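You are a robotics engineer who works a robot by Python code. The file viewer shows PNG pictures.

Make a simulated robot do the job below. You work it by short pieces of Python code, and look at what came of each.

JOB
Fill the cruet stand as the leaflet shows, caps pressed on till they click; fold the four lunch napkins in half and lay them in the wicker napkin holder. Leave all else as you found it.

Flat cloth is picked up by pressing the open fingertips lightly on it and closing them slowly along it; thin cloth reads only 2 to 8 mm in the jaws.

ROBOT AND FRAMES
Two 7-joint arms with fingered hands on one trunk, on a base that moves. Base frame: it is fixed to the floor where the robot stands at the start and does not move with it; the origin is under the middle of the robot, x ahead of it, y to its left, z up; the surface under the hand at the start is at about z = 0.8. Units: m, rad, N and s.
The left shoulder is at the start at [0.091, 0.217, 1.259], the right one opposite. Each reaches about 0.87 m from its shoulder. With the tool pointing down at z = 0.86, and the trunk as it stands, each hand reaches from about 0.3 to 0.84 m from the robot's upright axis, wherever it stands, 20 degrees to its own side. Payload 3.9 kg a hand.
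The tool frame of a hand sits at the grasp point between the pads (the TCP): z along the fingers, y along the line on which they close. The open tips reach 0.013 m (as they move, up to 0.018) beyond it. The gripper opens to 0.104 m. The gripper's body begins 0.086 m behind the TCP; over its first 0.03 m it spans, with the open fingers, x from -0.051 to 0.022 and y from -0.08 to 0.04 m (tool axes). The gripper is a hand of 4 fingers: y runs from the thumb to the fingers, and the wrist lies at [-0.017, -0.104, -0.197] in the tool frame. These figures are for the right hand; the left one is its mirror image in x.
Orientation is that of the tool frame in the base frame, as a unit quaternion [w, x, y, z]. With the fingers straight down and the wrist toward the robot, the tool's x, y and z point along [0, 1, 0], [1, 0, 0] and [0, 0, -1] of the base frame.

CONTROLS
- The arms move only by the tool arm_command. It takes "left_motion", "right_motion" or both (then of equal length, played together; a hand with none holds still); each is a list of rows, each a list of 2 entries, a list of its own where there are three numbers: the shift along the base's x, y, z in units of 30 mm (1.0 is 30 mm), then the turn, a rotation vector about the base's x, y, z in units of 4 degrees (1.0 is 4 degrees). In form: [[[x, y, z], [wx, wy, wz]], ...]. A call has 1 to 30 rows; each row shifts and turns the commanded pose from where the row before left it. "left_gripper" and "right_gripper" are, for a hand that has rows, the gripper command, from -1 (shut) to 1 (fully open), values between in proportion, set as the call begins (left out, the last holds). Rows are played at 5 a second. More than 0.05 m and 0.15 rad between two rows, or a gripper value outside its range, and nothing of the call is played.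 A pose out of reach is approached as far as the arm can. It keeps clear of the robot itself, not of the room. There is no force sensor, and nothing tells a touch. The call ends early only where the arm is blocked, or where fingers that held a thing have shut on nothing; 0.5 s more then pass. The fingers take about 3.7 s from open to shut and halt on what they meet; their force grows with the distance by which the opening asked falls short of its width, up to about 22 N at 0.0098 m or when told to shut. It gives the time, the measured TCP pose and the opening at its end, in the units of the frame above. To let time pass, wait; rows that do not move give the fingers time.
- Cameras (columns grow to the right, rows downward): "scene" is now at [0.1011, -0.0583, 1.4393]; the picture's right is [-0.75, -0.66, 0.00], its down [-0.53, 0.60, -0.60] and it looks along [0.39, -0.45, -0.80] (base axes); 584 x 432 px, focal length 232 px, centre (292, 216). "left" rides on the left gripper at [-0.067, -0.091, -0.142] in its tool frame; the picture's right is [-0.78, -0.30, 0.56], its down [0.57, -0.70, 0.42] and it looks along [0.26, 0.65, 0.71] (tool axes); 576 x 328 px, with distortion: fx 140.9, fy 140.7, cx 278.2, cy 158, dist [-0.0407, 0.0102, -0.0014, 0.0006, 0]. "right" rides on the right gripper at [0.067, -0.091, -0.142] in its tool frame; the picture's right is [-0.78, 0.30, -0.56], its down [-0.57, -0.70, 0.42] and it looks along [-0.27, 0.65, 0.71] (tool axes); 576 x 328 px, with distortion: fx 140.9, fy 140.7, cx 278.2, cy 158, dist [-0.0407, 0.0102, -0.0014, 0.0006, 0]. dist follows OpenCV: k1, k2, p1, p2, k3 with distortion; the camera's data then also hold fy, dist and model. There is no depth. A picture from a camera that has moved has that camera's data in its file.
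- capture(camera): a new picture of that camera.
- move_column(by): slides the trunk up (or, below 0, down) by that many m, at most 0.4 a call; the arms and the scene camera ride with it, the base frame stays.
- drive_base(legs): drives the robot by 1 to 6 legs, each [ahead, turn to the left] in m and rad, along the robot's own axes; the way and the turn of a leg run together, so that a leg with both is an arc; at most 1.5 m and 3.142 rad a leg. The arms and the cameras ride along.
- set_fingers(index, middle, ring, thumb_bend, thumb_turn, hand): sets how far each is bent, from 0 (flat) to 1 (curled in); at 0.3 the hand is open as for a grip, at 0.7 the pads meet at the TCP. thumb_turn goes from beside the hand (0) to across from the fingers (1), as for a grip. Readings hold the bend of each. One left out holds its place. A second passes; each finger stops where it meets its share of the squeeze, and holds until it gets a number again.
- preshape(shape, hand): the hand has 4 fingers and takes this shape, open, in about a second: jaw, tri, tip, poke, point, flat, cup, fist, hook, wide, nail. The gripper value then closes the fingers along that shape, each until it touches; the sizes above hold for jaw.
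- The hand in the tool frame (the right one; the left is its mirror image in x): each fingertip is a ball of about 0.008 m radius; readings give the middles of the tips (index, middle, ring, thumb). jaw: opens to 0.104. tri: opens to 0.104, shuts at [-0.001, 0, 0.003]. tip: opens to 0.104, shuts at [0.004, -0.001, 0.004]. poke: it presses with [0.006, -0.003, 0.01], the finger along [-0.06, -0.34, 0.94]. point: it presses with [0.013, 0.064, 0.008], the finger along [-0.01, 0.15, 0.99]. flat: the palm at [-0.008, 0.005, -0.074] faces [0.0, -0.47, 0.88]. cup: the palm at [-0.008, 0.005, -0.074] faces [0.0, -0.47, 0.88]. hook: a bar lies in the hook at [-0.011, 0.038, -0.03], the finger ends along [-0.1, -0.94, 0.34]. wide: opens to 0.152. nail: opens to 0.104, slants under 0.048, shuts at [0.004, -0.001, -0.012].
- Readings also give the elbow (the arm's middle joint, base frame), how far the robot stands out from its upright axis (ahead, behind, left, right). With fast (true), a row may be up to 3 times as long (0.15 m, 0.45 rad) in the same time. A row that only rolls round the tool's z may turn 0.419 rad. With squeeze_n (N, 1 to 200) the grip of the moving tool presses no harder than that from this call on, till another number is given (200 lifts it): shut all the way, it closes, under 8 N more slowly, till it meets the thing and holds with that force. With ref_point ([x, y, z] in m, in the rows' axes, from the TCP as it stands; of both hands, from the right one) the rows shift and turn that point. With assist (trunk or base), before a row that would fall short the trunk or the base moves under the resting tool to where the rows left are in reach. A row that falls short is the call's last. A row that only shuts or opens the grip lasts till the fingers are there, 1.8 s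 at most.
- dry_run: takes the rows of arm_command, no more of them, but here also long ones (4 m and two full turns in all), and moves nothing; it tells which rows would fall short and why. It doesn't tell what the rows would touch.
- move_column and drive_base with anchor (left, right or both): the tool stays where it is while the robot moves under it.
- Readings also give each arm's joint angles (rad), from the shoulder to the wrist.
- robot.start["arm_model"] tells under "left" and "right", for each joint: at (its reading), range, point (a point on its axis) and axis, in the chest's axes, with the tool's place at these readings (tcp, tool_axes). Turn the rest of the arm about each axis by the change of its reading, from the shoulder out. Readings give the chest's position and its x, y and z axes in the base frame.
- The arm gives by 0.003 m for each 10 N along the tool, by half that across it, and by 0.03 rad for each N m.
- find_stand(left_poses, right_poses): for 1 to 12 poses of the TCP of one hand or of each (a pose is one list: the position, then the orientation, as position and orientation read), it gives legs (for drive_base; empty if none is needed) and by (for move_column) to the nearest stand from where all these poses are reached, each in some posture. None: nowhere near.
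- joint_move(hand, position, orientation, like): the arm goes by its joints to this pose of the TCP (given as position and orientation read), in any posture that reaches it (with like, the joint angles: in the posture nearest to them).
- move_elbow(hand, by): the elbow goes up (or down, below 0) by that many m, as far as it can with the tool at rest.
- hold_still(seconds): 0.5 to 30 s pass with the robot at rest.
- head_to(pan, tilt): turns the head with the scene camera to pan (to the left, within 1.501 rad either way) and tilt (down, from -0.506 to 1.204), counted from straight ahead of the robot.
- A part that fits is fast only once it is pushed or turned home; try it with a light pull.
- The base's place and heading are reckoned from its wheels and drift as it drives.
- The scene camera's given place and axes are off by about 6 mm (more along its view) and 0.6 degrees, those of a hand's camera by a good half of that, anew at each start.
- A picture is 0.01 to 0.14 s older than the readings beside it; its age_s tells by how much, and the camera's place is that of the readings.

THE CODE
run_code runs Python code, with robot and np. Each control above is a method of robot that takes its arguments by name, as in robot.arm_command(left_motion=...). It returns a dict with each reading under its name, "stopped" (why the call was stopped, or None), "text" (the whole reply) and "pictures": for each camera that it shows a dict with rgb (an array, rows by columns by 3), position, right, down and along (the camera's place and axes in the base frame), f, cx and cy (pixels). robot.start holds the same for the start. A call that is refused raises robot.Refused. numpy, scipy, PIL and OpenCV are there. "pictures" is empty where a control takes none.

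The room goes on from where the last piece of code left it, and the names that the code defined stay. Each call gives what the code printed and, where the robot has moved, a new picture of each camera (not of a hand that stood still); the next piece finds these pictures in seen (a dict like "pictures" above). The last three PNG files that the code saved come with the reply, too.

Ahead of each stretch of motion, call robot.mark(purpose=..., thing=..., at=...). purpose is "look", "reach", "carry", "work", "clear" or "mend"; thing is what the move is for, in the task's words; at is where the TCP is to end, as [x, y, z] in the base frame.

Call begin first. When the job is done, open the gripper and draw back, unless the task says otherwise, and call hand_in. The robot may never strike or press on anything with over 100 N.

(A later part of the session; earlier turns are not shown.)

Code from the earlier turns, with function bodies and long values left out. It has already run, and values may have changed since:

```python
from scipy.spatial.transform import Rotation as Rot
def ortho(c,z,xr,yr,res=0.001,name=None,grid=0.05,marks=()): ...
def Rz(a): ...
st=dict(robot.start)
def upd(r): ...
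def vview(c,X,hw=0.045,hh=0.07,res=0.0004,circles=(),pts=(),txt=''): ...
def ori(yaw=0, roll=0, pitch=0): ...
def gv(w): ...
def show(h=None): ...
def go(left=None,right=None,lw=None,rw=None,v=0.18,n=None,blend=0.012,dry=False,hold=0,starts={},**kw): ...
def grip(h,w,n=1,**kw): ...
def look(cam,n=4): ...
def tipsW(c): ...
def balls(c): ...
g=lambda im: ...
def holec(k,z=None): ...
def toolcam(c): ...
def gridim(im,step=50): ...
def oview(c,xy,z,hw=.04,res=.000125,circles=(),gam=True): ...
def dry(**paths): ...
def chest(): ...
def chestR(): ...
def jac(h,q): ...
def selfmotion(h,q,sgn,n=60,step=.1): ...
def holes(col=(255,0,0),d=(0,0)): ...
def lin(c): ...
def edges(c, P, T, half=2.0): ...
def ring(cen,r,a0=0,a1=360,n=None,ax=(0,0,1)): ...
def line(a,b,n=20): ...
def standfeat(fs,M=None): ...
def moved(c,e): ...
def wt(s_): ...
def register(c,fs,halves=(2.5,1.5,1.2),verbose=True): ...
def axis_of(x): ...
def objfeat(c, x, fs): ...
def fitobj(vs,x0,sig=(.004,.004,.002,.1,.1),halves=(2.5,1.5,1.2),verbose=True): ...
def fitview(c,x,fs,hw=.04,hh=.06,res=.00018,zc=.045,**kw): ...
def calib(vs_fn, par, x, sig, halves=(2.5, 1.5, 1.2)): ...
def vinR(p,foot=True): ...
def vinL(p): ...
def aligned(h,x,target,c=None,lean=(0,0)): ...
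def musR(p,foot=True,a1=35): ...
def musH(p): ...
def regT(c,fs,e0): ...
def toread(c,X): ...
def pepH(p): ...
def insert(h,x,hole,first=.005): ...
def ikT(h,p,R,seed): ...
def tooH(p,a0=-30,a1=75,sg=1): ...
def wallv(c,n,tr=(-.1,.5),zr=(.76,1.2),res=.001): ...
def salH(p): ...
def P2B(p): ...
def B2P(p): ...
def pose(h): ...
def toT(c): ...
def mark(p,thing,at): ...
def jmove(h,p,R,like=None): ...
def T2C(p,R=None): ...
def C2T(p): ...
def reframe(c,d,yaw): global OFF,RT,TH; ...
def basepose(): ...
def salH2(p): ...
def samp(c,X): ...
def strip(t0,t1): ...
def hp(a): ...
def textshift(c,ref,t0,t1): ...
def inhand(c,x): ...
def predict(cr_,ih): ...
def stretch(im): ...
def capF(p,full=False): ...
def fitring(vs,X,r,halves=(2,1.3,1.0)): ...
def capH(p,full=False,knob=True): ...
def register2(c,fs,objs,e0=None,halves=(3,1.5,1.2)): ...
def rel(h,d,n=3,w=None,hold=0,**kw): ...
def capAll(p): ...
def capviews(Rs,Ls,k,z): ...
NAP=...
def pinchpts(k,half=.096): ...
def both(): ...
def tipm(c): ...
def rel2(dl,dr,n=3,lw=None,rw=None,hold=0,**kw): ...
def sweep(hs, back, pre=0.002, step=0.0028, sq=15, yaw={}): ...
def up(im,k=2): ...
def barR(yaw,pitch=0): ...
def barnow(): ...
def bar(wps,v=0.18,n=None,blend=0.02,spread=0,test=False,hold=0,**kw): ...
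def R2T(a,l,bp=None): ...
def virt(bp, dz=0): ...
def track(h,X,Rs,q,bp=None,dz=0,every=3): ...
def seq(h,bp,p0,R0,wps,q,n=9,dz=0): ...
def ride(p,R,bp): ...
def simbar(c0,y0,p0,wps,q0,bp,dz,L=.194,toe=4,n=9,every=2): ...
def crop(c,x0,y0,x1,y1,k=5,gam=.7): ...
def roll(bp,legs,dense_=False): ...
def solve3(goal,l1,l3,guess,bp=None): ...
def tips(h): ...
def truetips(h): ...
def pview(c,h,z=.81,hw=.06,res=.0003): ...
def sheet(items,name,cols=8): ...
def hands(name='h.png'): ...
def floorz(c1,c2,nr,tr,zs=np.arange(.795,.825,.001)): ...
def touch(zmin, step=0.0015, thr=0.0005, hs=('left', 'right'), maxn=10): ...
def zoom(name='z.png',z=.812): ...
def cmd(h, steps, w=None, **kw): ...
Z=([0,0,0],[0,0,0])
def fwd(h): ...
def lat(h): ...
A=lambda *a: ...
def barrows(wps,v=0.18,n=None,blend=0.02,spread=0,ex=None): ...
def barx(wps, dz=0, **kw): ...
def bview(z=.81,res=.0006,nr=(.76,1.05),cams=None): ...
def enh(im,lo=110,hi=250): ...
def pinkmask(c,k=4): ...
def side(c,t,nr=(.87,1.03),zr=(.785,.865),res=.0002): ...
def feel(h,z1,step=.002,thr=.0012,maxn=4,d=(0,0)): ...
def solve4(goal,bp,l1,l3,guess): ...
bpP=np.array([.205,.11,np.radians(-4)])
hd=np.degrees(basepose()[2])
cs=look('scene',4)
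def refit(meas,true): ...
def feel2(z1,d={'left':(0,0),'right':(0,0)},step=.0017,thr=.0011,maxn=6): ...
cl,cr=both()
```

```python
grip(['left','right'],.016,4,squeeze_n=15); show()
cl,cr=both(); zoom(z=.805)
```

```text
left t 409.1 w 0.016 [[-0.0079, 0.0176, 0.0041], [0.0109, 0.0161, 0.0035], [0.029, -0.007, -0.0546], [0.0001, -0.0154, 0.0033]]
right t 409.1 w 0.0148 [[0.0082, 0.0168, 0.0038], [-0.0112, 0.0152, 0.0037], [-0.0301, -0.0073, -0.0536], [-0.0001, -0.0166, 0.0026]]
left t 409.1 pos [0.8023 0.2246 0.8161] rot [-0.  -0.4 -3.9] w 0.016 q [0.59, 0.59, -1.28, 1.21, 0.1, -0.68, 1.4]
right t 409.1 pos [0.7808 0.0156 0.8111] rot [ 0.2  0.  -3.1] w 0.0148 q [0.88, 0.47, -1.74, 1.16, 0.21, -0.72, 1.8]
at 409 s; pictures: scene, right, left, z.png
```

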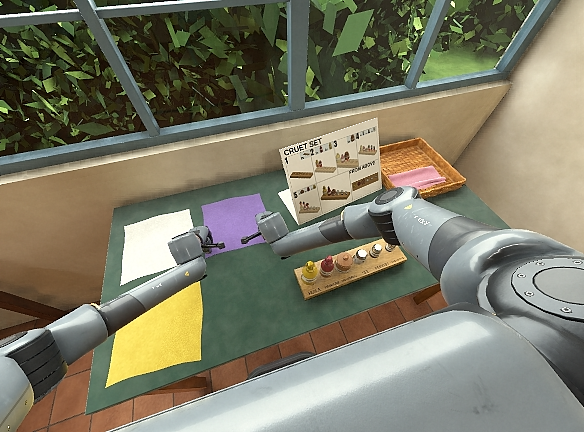

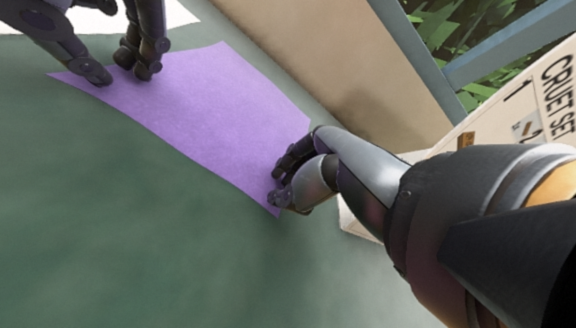

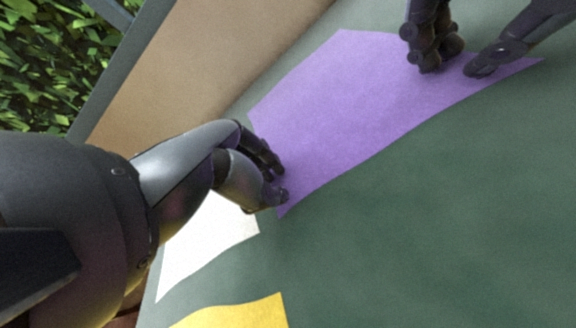

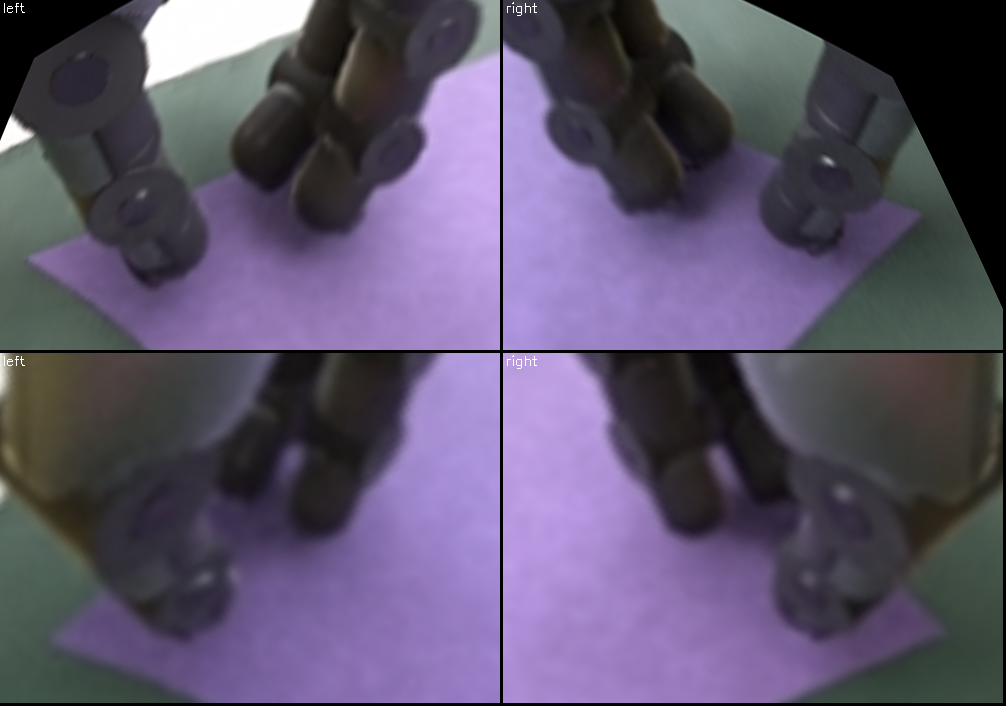

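```python
mark('mend','purple napkin',(.80,.12,.814))
rel2([0,0,.008],[0,0,.008],n=1)
print(rel2([.0125,-.001,0],[.012,0,0],n=3,lw=.066,rw=.066,hold=6))
print(st['left_fingertips'],st['right_fingertips'])
R0s={h:pose(h)[1] for h in('left','right')}
print(feel2({'left':.8185,'right':.814},step=.0015))
for h in('left','right'): print(h,np.degrees(Rot.from_matrix(R0s[h].T@pose(h)[1]).as_rotvec()).round(2))
cl,cr=both()
def zoomw(name='z.png',z=.805): sheet([vview(c,np.r_[pose(h)[0][:2]+[.007,0],z+.008],.07,.04,.0002,txt=h) for c,h in((cr,'left'),(cl,'right'),(cl,'left'),(cr,'right'))],name,2)
zoomw()
```

```text
(array([0.81302181, 0.22423968, 0.8218    ]), array([0.79264054, 0.01535372, 0.8176    ]))
[[-0.0114, 0.0399, 0.0042], [0.0109, 0.0407, 0.0038], [0.029, -0.007, -0.0546], [0.0003, -0.0412, 0.0023]] [[0.0111, 0.0406, 0.0042], [-0.0113, 0.0406, 0.0048], [-0.0301, -0.0073, -0.0536], [-0.0007, -0.0425, 0.0027]]
start {'left': np.float64(0.8186), 'right': np.float64(0.8146)}
 left 0.8172 held 0.0001 right 0.8124 held -0.0004
 left 0.8161 held 0.0005 right 0.8110 held -0.0003
 left 0.8155 held 0.0014 right 0.8106 held 0.0008
 right 0.8107 held 0.0024
{'left': np.float64(0.0014), 'right': np.float64(0.0024)}
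left [-0.25 -0.03 -0.1 ]
right [-0.32  0.07 -0.  ]
at 416 s; pictures: scene, right, left, z.png
```

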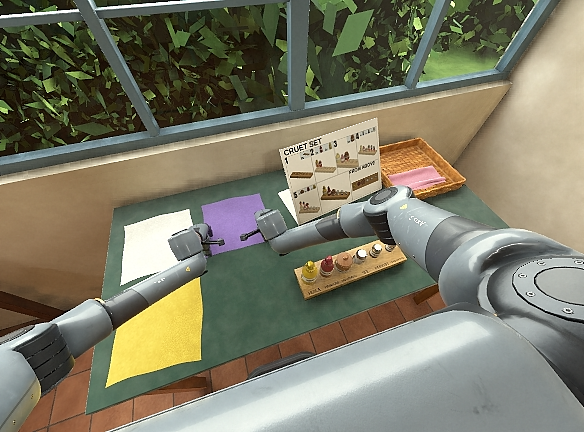

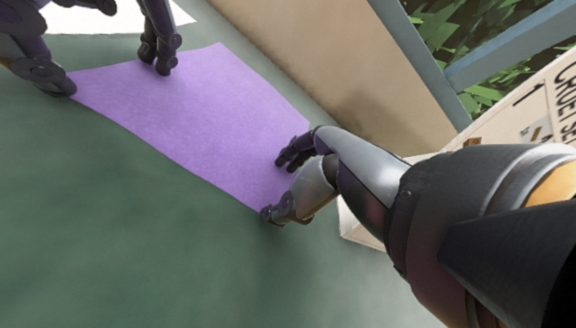

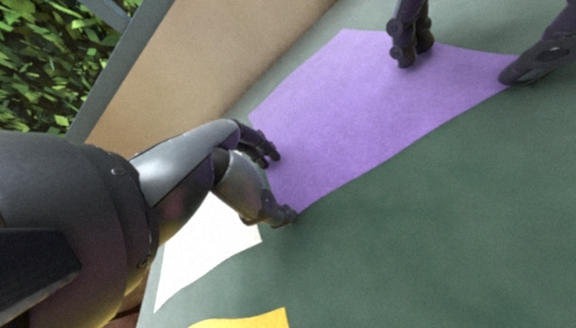

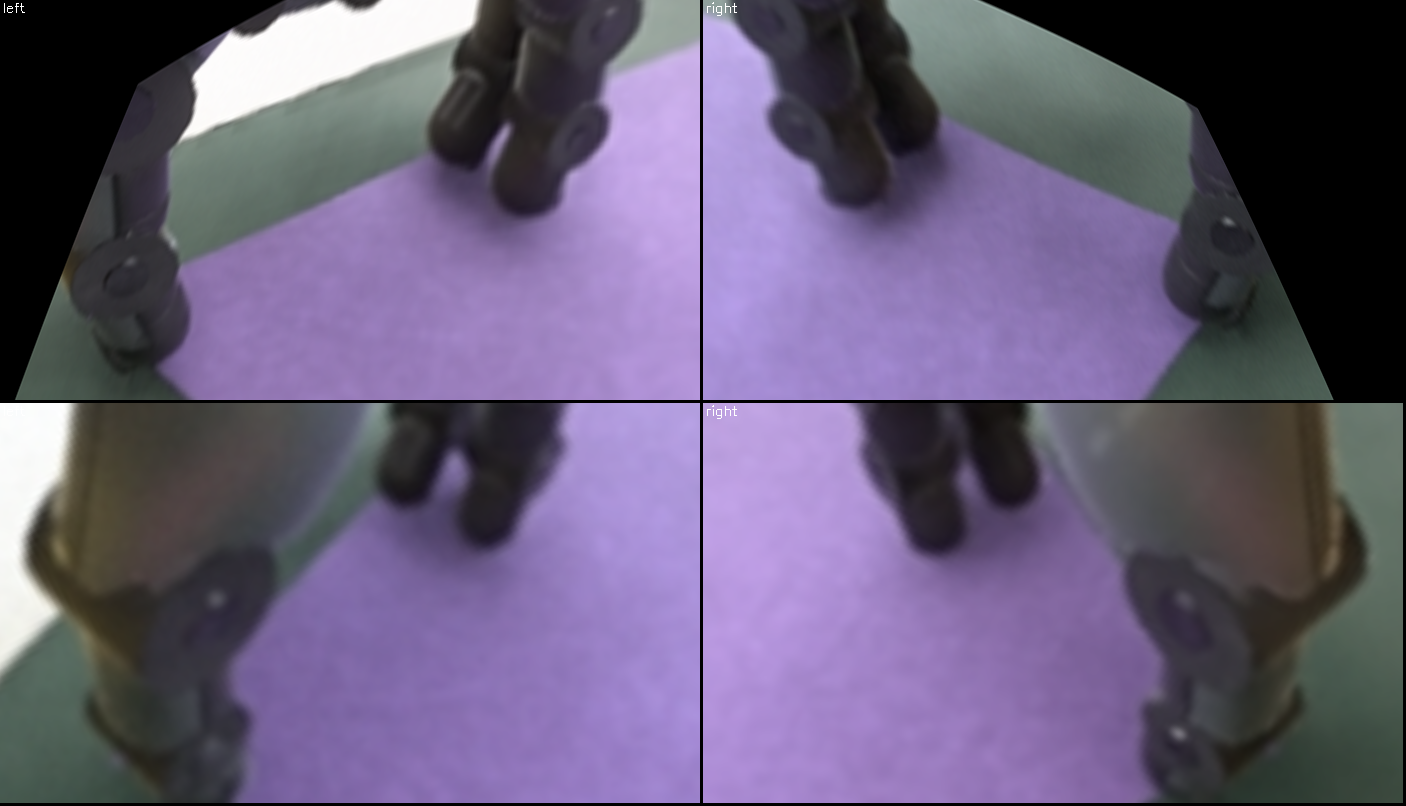

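```python
def sweep2(w,back,n,tilt=0,dz={'left':0,'right':0},hs=('left','right'),sq=15,hold=1):
    a={}
    for h in hs:
        rows=[(-fwd(h)*back/n+[0,0,dz[h]*(i==0)],lat(h)*tilt*(i==0)) for i in range(n)]+[Z]*hold
        a.update(cmd(h,rows,w))
    upd(robot.arm_command(**a,squeeze_n=sq))
    for h in hs: show(h); print(st[h+'_fingertips'])
sweep2(.032,.014,6,tilt=-.7,dz={'left':0,'right':.0006})
cl,cr=both(); zoomw()
```

```text
STOPPED: stopped in row 7 (right hand): the held thing left the tool; the commanded pose is now the measured one
left t 417.8 pos [0.7992 0.2242 0.8156] rot [-0.1 -0.9 -3.9] w 0.0328 q [0.57, 0.59, -1.26, 1.22, 0.07, -0.68, 1.4]
[[-0.0083, 0.0258, 0.0037], [0.0111, 0.024, 0.0036], [0.029, -0.007, -0.0546], [0.0005, -0.0243, 0.0028]]
right t 417.8 pos [0.7796 0.0159 0.8115] rot [-0.1 -0.6 -3.1] w 0.0316 q [0.88, 0.47, -1.74, 1.16, 0.19, -0.73, 1.82]
[[0.0093, 0.0239, 0.0039], [-0.0112, 0.0243, 0.0041], [-0.0296, -0.0067, -0.0547], [-0.0002, -0.0268, 0.0029]]
at 418 s; pictures: scene, right, left, z.png
```

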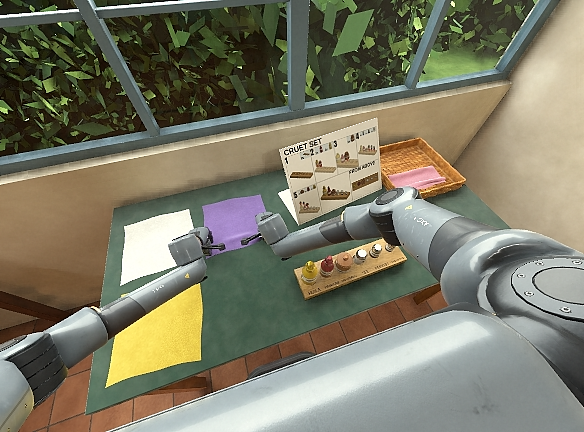

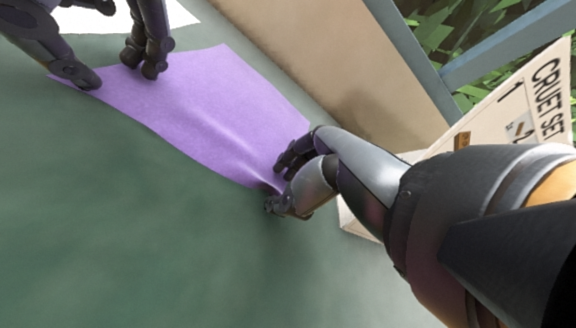

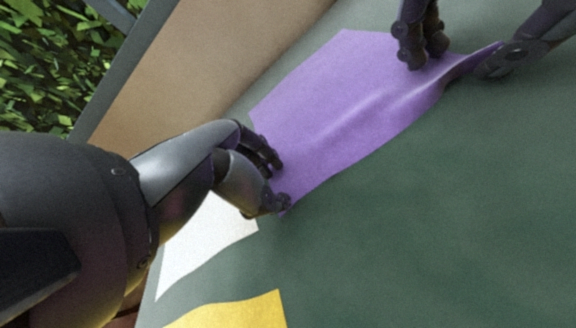

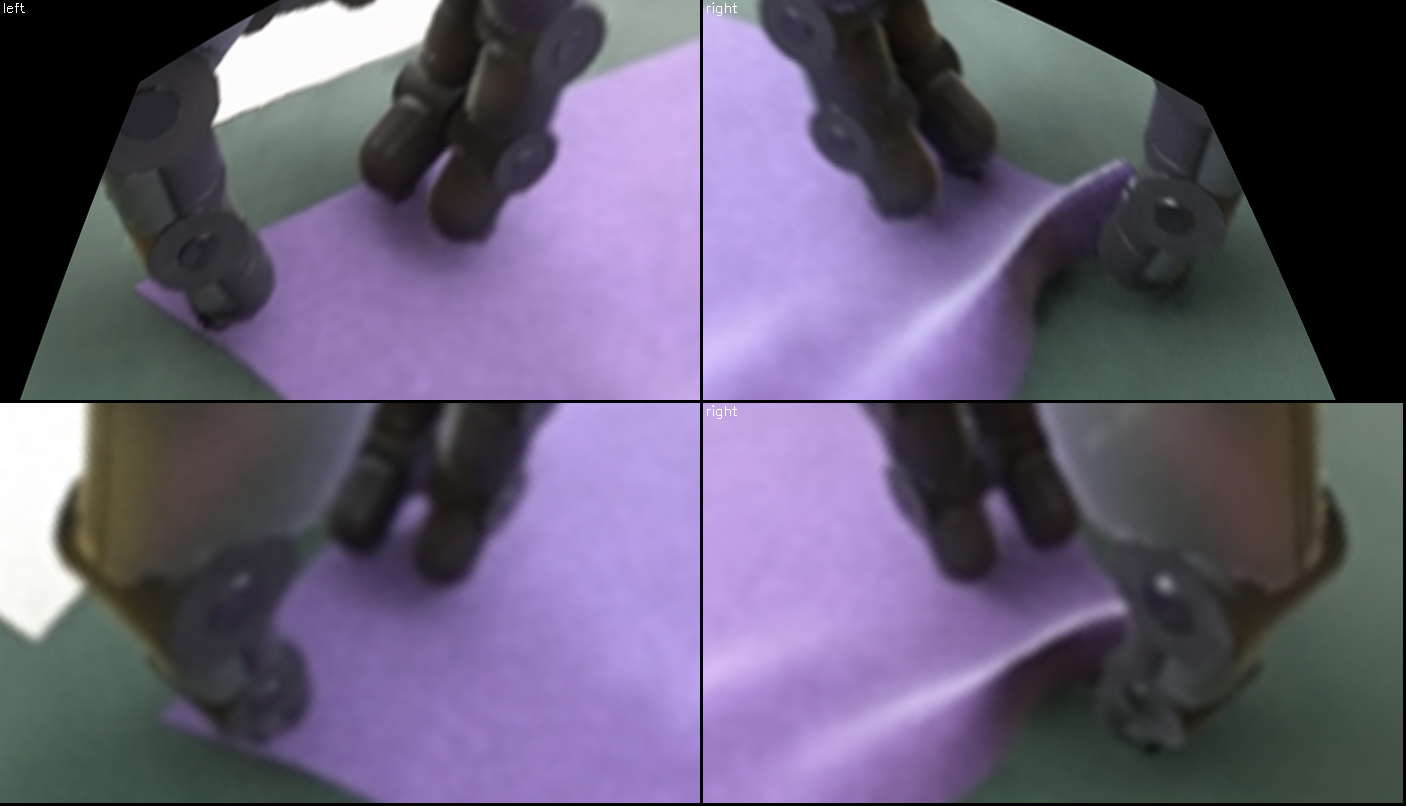

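```python
show()
```

```text
left t 417.8 pos [0.7992 0.2242 0.8156] rot [-0.1 -0.9 -3.9] w 0.0328 q [0.57, 0.59, -1.26, 1.22, 0.07, -0.68, 1.4]
right t 417.8 pos [0.7796 0.0159 0.8115] rot [-0.1 -0.6 -3.1] w 0.0316 q [0.88, 0.47, -1.74, 1.16, 0.19, -0.73, 1.82]
at 418 s; pictures: none, as the robot has not moved
```

```python
cl,cr=both(); cs=look('scene',4); hands('h.png')
sheet([pview(cl,'left',z=.803),pview(cr,'right',z=.803)],'o.png',2)
up_=ortho(cs,.803,(.42,1.08),(-.1,.6),.0008,'s.png')
```

```text
at 418 s; pictures: h.png, o.png, s.png
```

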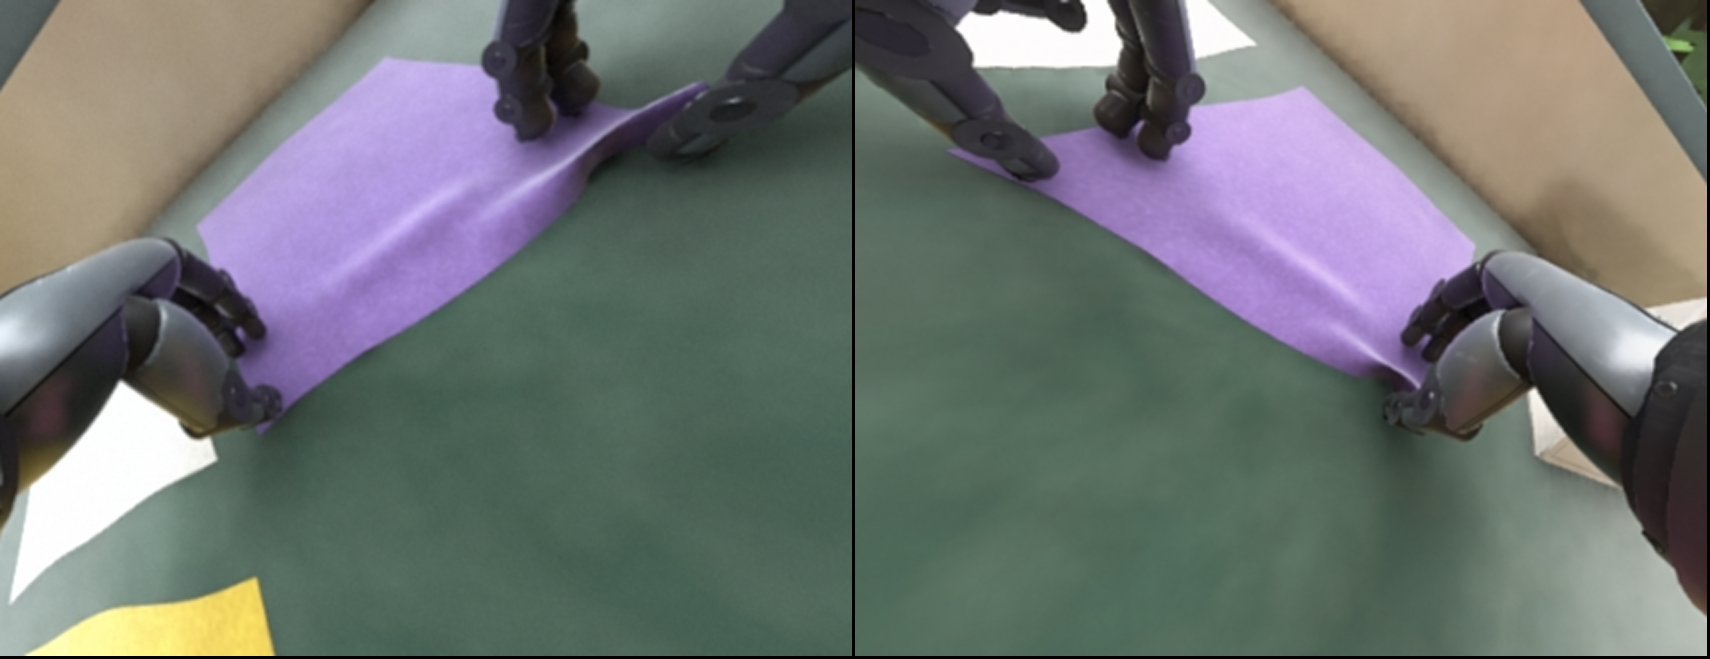

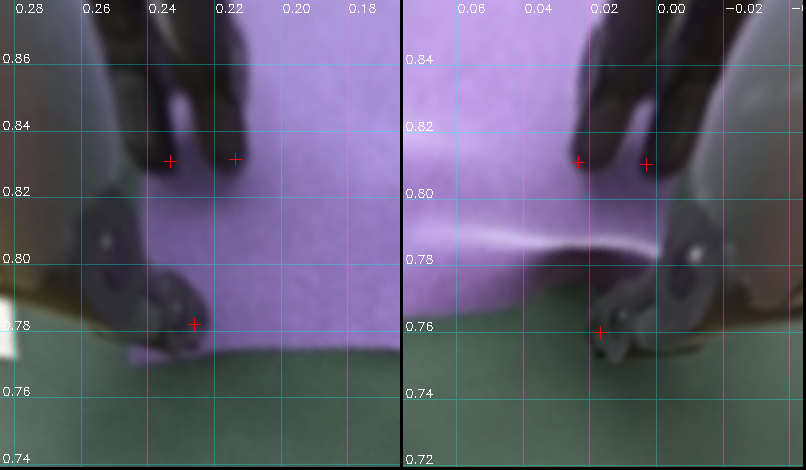

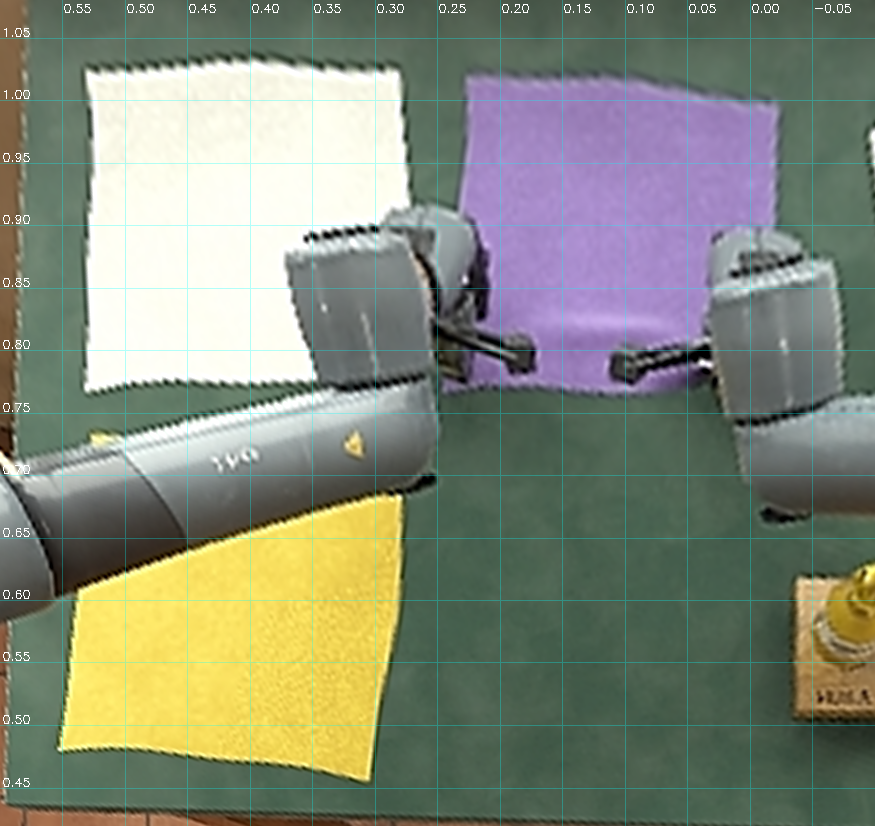

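```python
sheet([crop(cl,370,10,540,110,k=6),crop(cr,220,120,330,230,k=6)],'z.png',2)
print(tips('right'),tips('left'))
```

```text
[[ 0.80398226  0.02385707  0.80783353]
 [ 0.80326994  0.00336515  0.80768019]
 [ 0.77070391 -0.0131689   0.86618727]
 [ 0.75283332  0.01712711  0.80831739]] [[0.82444736 0.21410119 0.8123222 ]
 [0.82398332 0.23357917 0.81237836]
 [0.79335885 0.25367518 0.87005801]
 [0.7750625  0.22632364 0.81240876]]
at 418 s; pictures: none, as the robot has not moved
```

View z.png

```text
The path z.png is not an absolute path, it should start with `/`. Maybe you meant /z.png?
```

```python
import os; print(os.getcwd(), os.path.exists('z.png'), os.path.getsize('z.png'))
sheet([crop(cl,370,10,540,110,k=5),crop(cr,220,120,330,230,k=5)],'z2.png',2)
```

```text
/workdir/runs/start0 True 617591
at 418 s; pictures: z2.png
```

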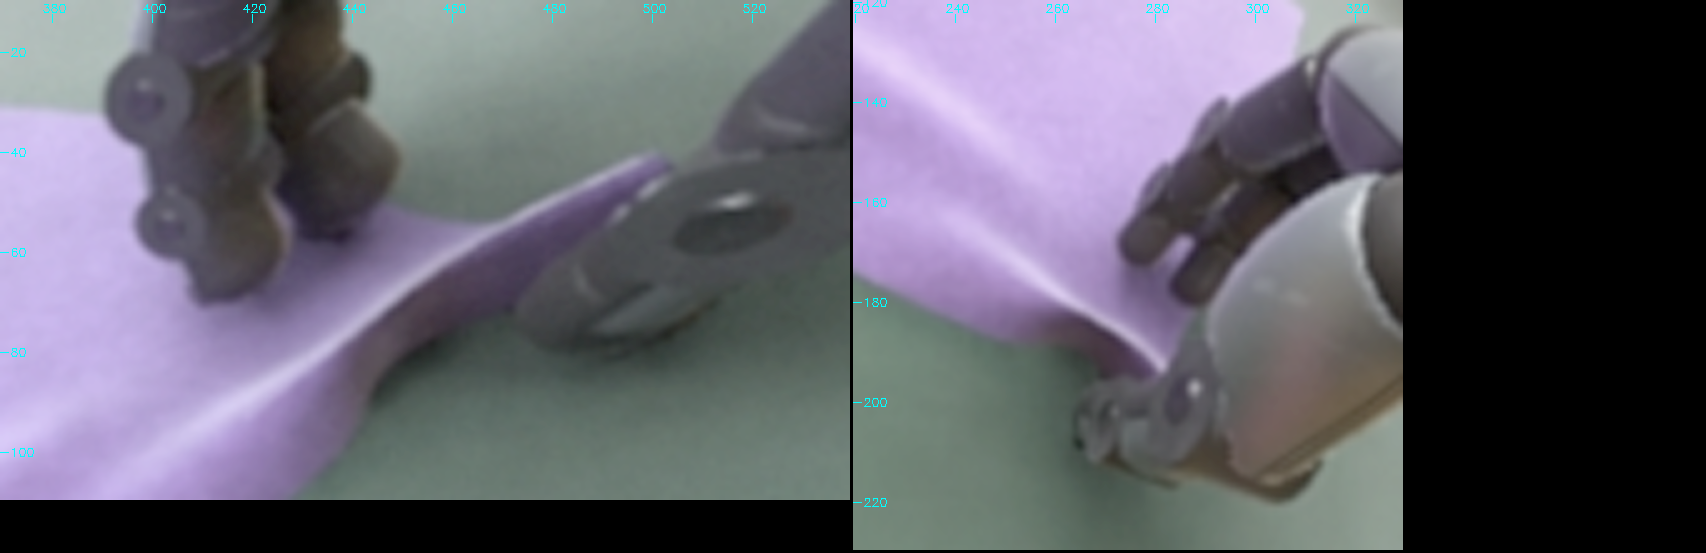

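```python
mark('reach','purple napkin',pose('right')[0]-fwd('right')*.011)
sweep2(0,.011,6,dz={'right':-.0006},hs=('right',),sq=22,hold=2)
cl,cr=both(); hands('h.png')
sheet([pview(cl,'left',z=.803),pview(cr,'right',z=.803)],'o.png',2)
```

```text
right t 419.9 pos [0.7681 0.0185 0.8115] rot [-0.  -0.7 -3. ] w 0.0 q [0.87, 0.49, -1.74, 1.21, 0.16, -0.75, 1.84]
[[0.007, 0.0027, 0.0038], [-0.0109, 0.0011, 0.0033], [-0.0295, -0.0072, -0.0598], [-0.0013, -0.0096, 0.0034]]
at 420 s; pictures: scene, right, h.png, o.png
```

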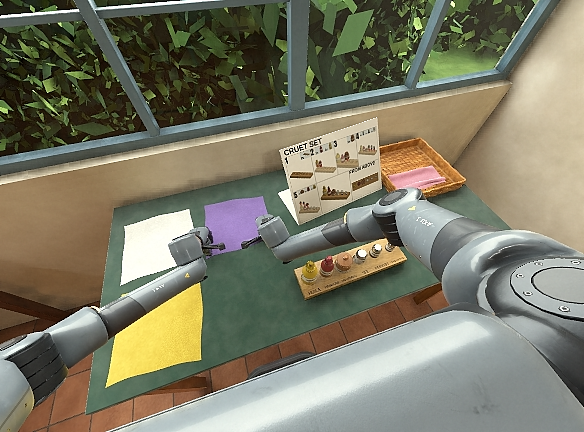

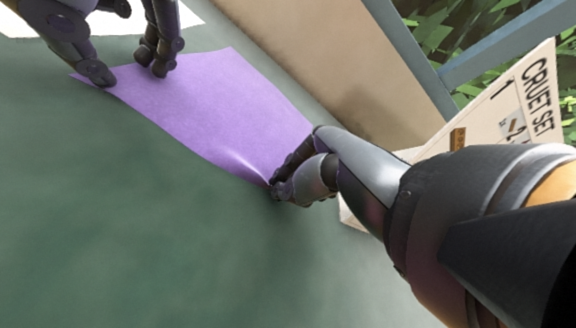

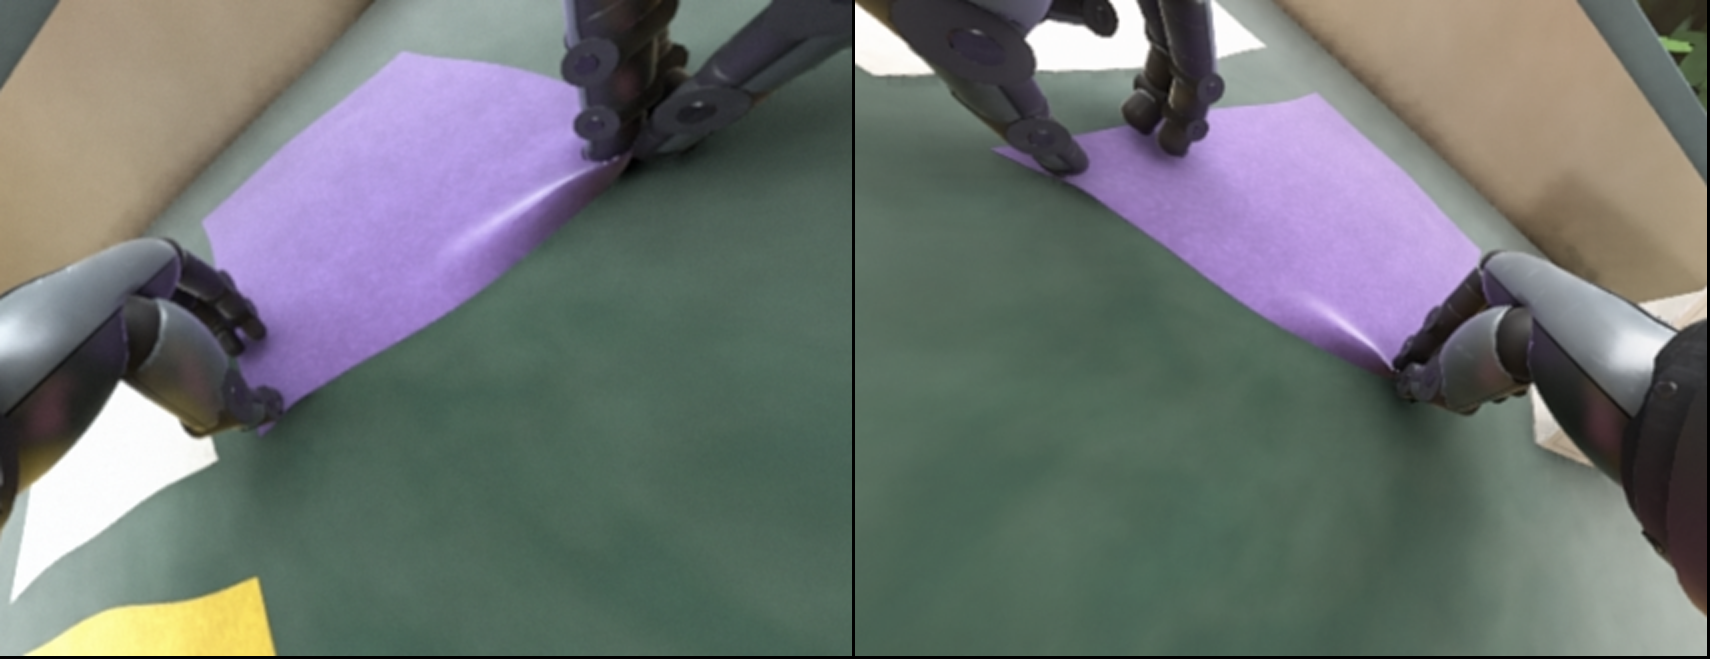

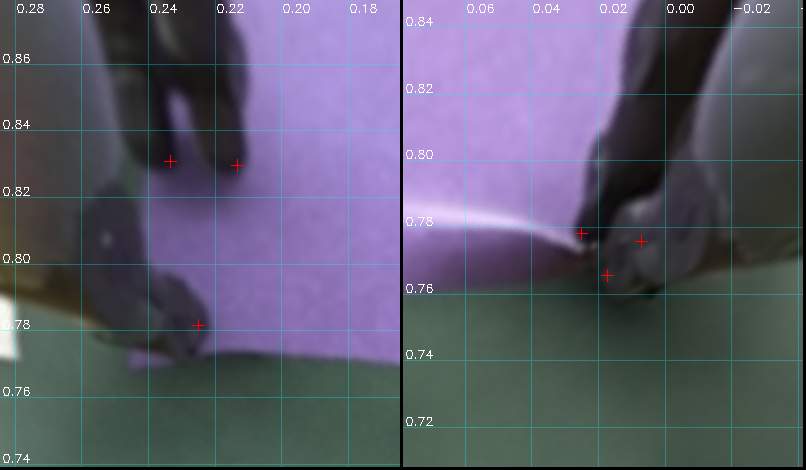

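```python
mark('mend','purple napkin',[.8105,.2225,.8158])
go(left=[([.802,.224,.8225],ori(-4,0,-.3)),([.8105,.2225,.8215],ori(-4,0,0.1))],lw=.066,n=5,blend=.003,hold=3,squeeze_n=15)
z=pose('left')[0][2]; print(tips('left'))
rel('left',[0,0,.8165-z],n=3,hold=1); z0=pose('left')[0][2]; print(z0); asked=.8165
for i in range(3):
    upd(robot.arm_command(**cmd('left',[([0,0,-.0014],[0,0,0])]))); asked-=.0014; zz=pose('left')[0][2]; print(round(zz,4),round(zz-asked,4))
    if zz-asked>.0018: break
show(); print(tips('left'))
cl,cr=both(); hands('h.png')
sheet([pview(cl,'left',z=.803),pview(cr,'right',z=.803)],'o.png',2)
```

```text
left t 421.6 pos [0.8101 0.2228 0.8205] rot [ 0.1 -0.3 -4. ] w 0.0672 q [0.6, 0.57, -1.26, 1.19, 0.13, -0.68, 1.36]
[[0.84996338 0.20857304 0.81671076]
 [0.85214563 0.23097498 0.8167418 ]
 [0.80489829 0.25218138 0.87509621]
 [0.76774845 0.22550177 0.816965  ]]
0.8167
0.8156 0.0005
0.8153 0.0016
0.8152 0.0029
left t 424.1 pos [0.8105 0.223  0.8152] rot [ 0.1 -0.5 -3.9] w 0.0664 q [0.6, 0.56, -1.26, 1.16, 0.11, -0.66, 1.37]
right t 424.1 pos [0.768  0.0184 0.8116] rot [-0.  -0.8 -3. ] w 0.0 q [0.87, 0.49, -1.74, 1.2, 0.16, -0.75, 1.84]
[[0.85015505 0.21010265 0.81221604]
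 [0.85114439 0.23168657 0.81175168]
 [0.80506933 0.25229387 0.86979346]
 [0.76812712 0.22557588 0.81154767]]
at 424 s; pictures: scene, left, h.png, o.png
```

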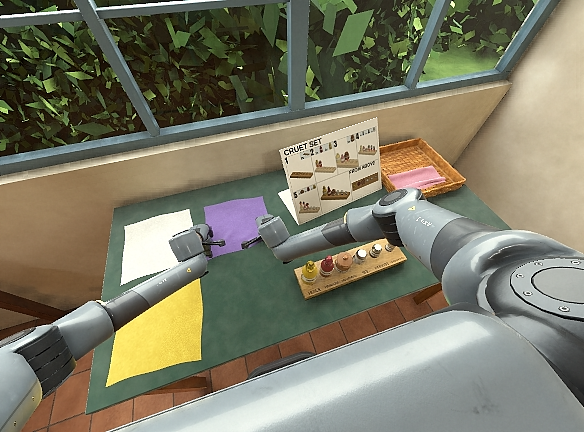

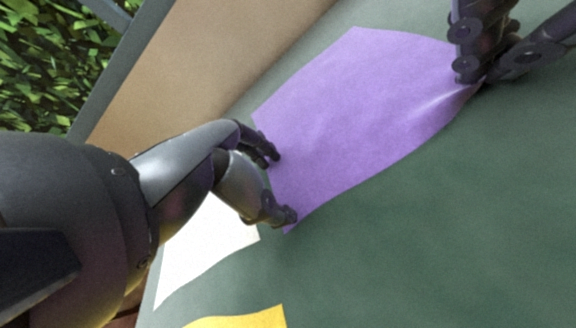

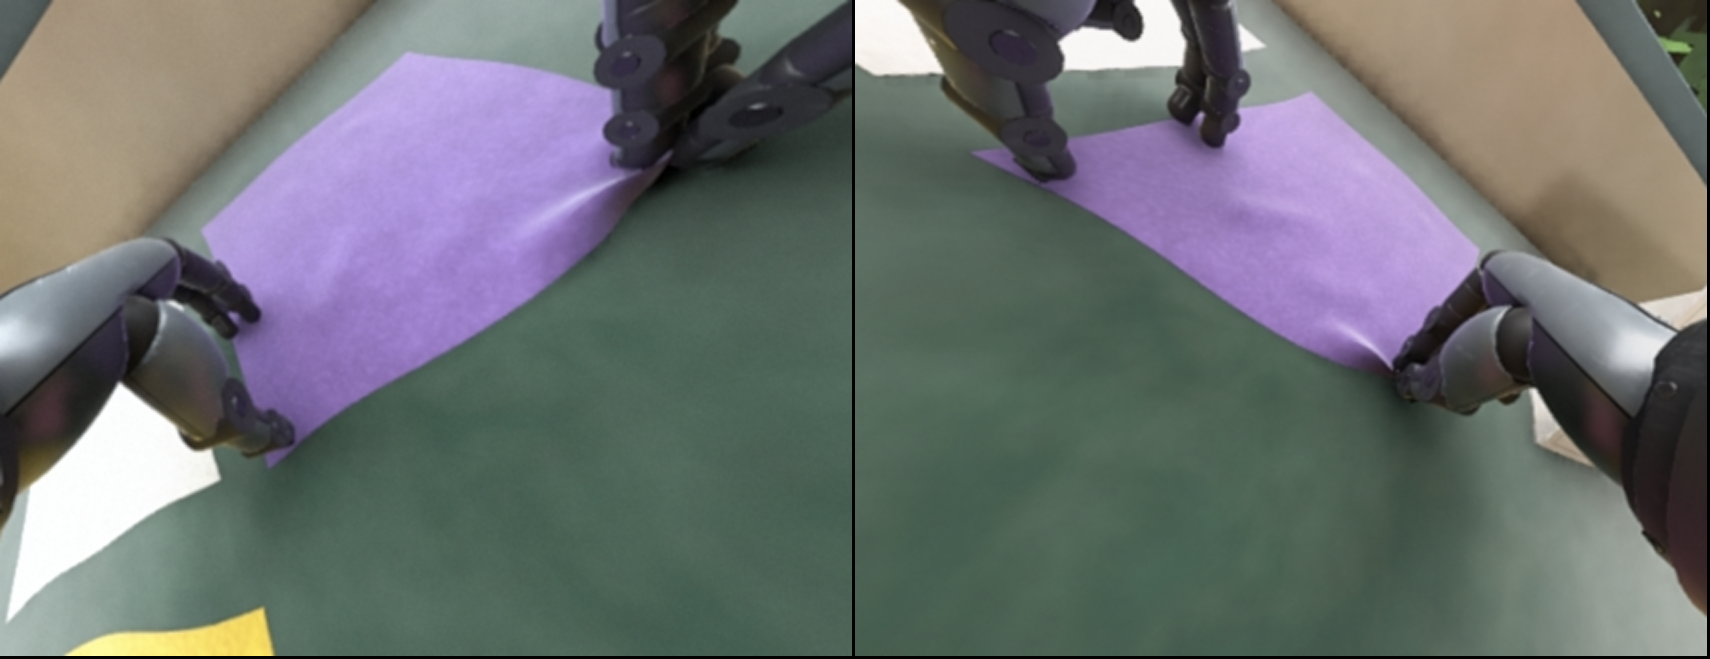

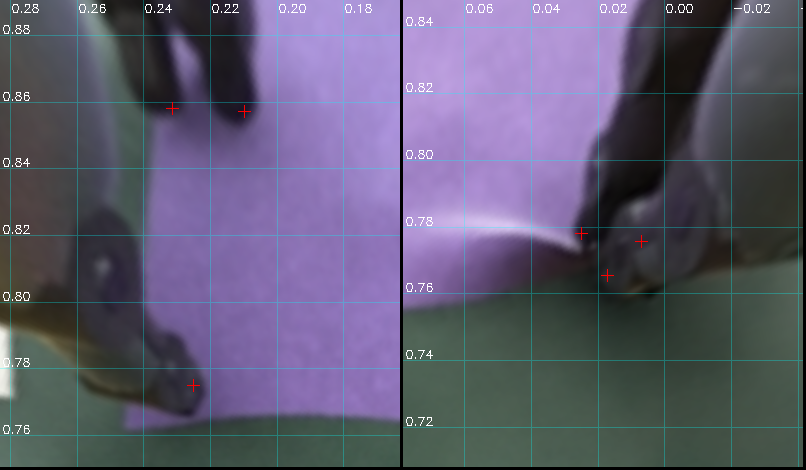

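```python
mark('reach','purple napkin',pose('left')[0]-fwd('left')*.017)
sweep2(.032,.017,7,dz={'left':.0005},hs=('left',),sq=15,hold=1)
print(st.get('stopped'))
cl,cr=both(); hands('h.png')
sheet([pview(cl,'left',z=.803),pview(cr,'right',z=.803)],'o.png',2)
```

```text
left t 426.2 pos [0.7941 0.2233 0.8152] rot [-0.  -0.3 -3.9] w 0.0208 q [0.56, 0.59, -1.25, 1.23, 0.08, -0.7, 1.38]
[[-0.0073, 0.0163, 0.0026], [0.0114, 0.0173, 0.0033], [0.0297, -0.0057, -0.06], [-0.0005, -0.0175, 0.0018]]
None
at 426 s; pictures: scene, left, h.png, o.png
```

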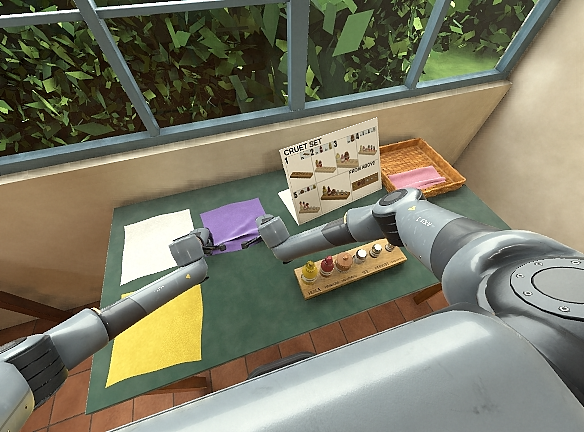

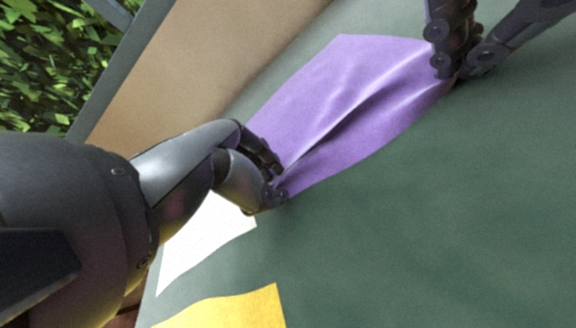

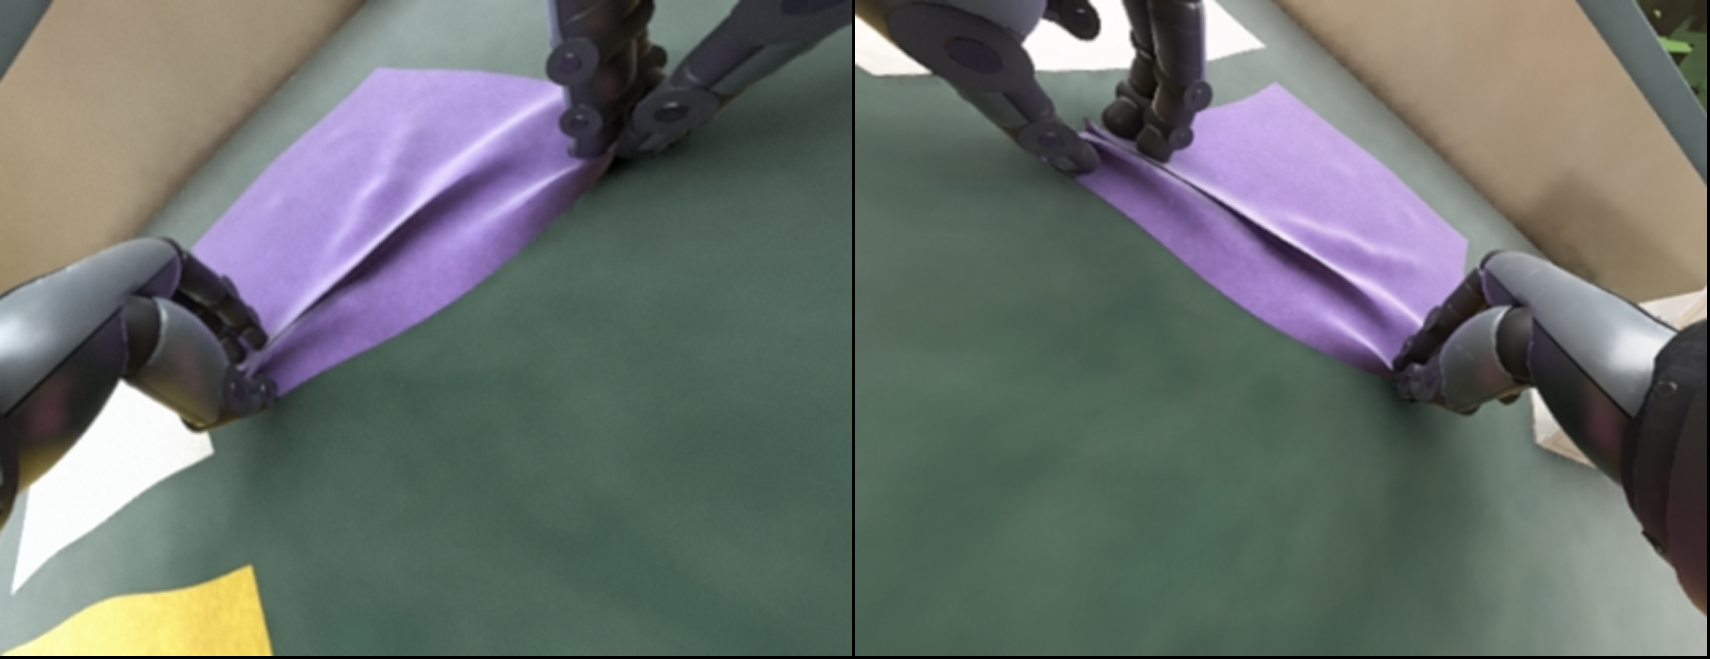

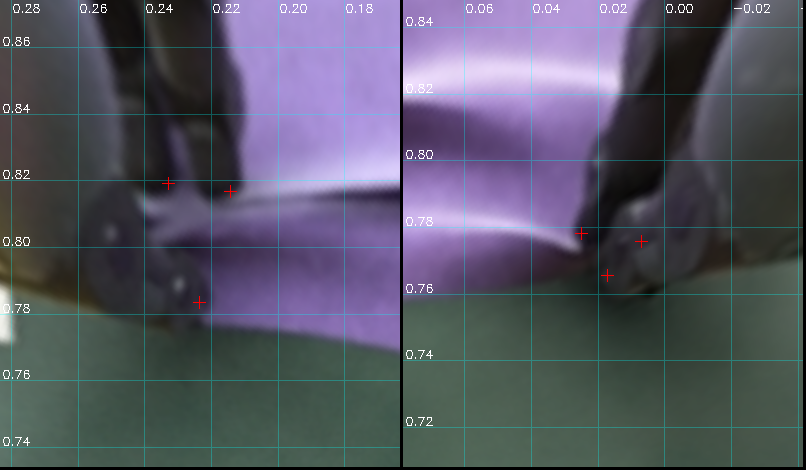

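```python
sweep2(0,.004,5,dz={'left':.0006},hs=('left',),sq=22,hold=2)
print(st.get('stopped'))
c0,y0,p0,L=barnow(); print(c0,y0,p0,L)
mark('carry','purple napkin',c0+[0.01,0,.04])
rel2([.008,0,.038],[.016,0,.04],n=5,hold=1); show()
cl,cr=both(); hands('h.png')
sheet([crop(cl,380,0,540,120,k=5),crop(cr,30,0,190,120,k=5)],'z2.png',2)
```

```text
left t 428.3 pos [0.7909 0.2233 0.8161] rot [-0.  -0.3 -3.9] w 0.0064 q [0.55, 0.6, -1.25, 1.25, 0.08, -0.7, 1.39]
[[-0.0076, 0.011, 0.0036], [0.011, 0.0076, 0.0019], [0.0306, -0.0048, -0.0643], [-0.001, -0.0042, 0.0001]]
None
[0.77952815 0.12086972 0.81385   ] -6.3212295702566115 -0.49013967963495697 0.20614960586913575
left t 429.8 pos [0.7982 0.2239 0.8513] rot [ 0.2 -0.1 -4. ] w 0.0036 q [0.59, 0.67, -1.25, 1.38, 0.16, -0.78, 1.35]
right t 429.8 pos [0.7845 0.0173 0.8505] rot [-0.  -0.7 -3.1] w 0.0 q [0.92, 0.55, -1.7, 1.32, 0.24, -0.81, 1.76]
at 431 s; pictures: scene, right, left, h.png, z2.png
```

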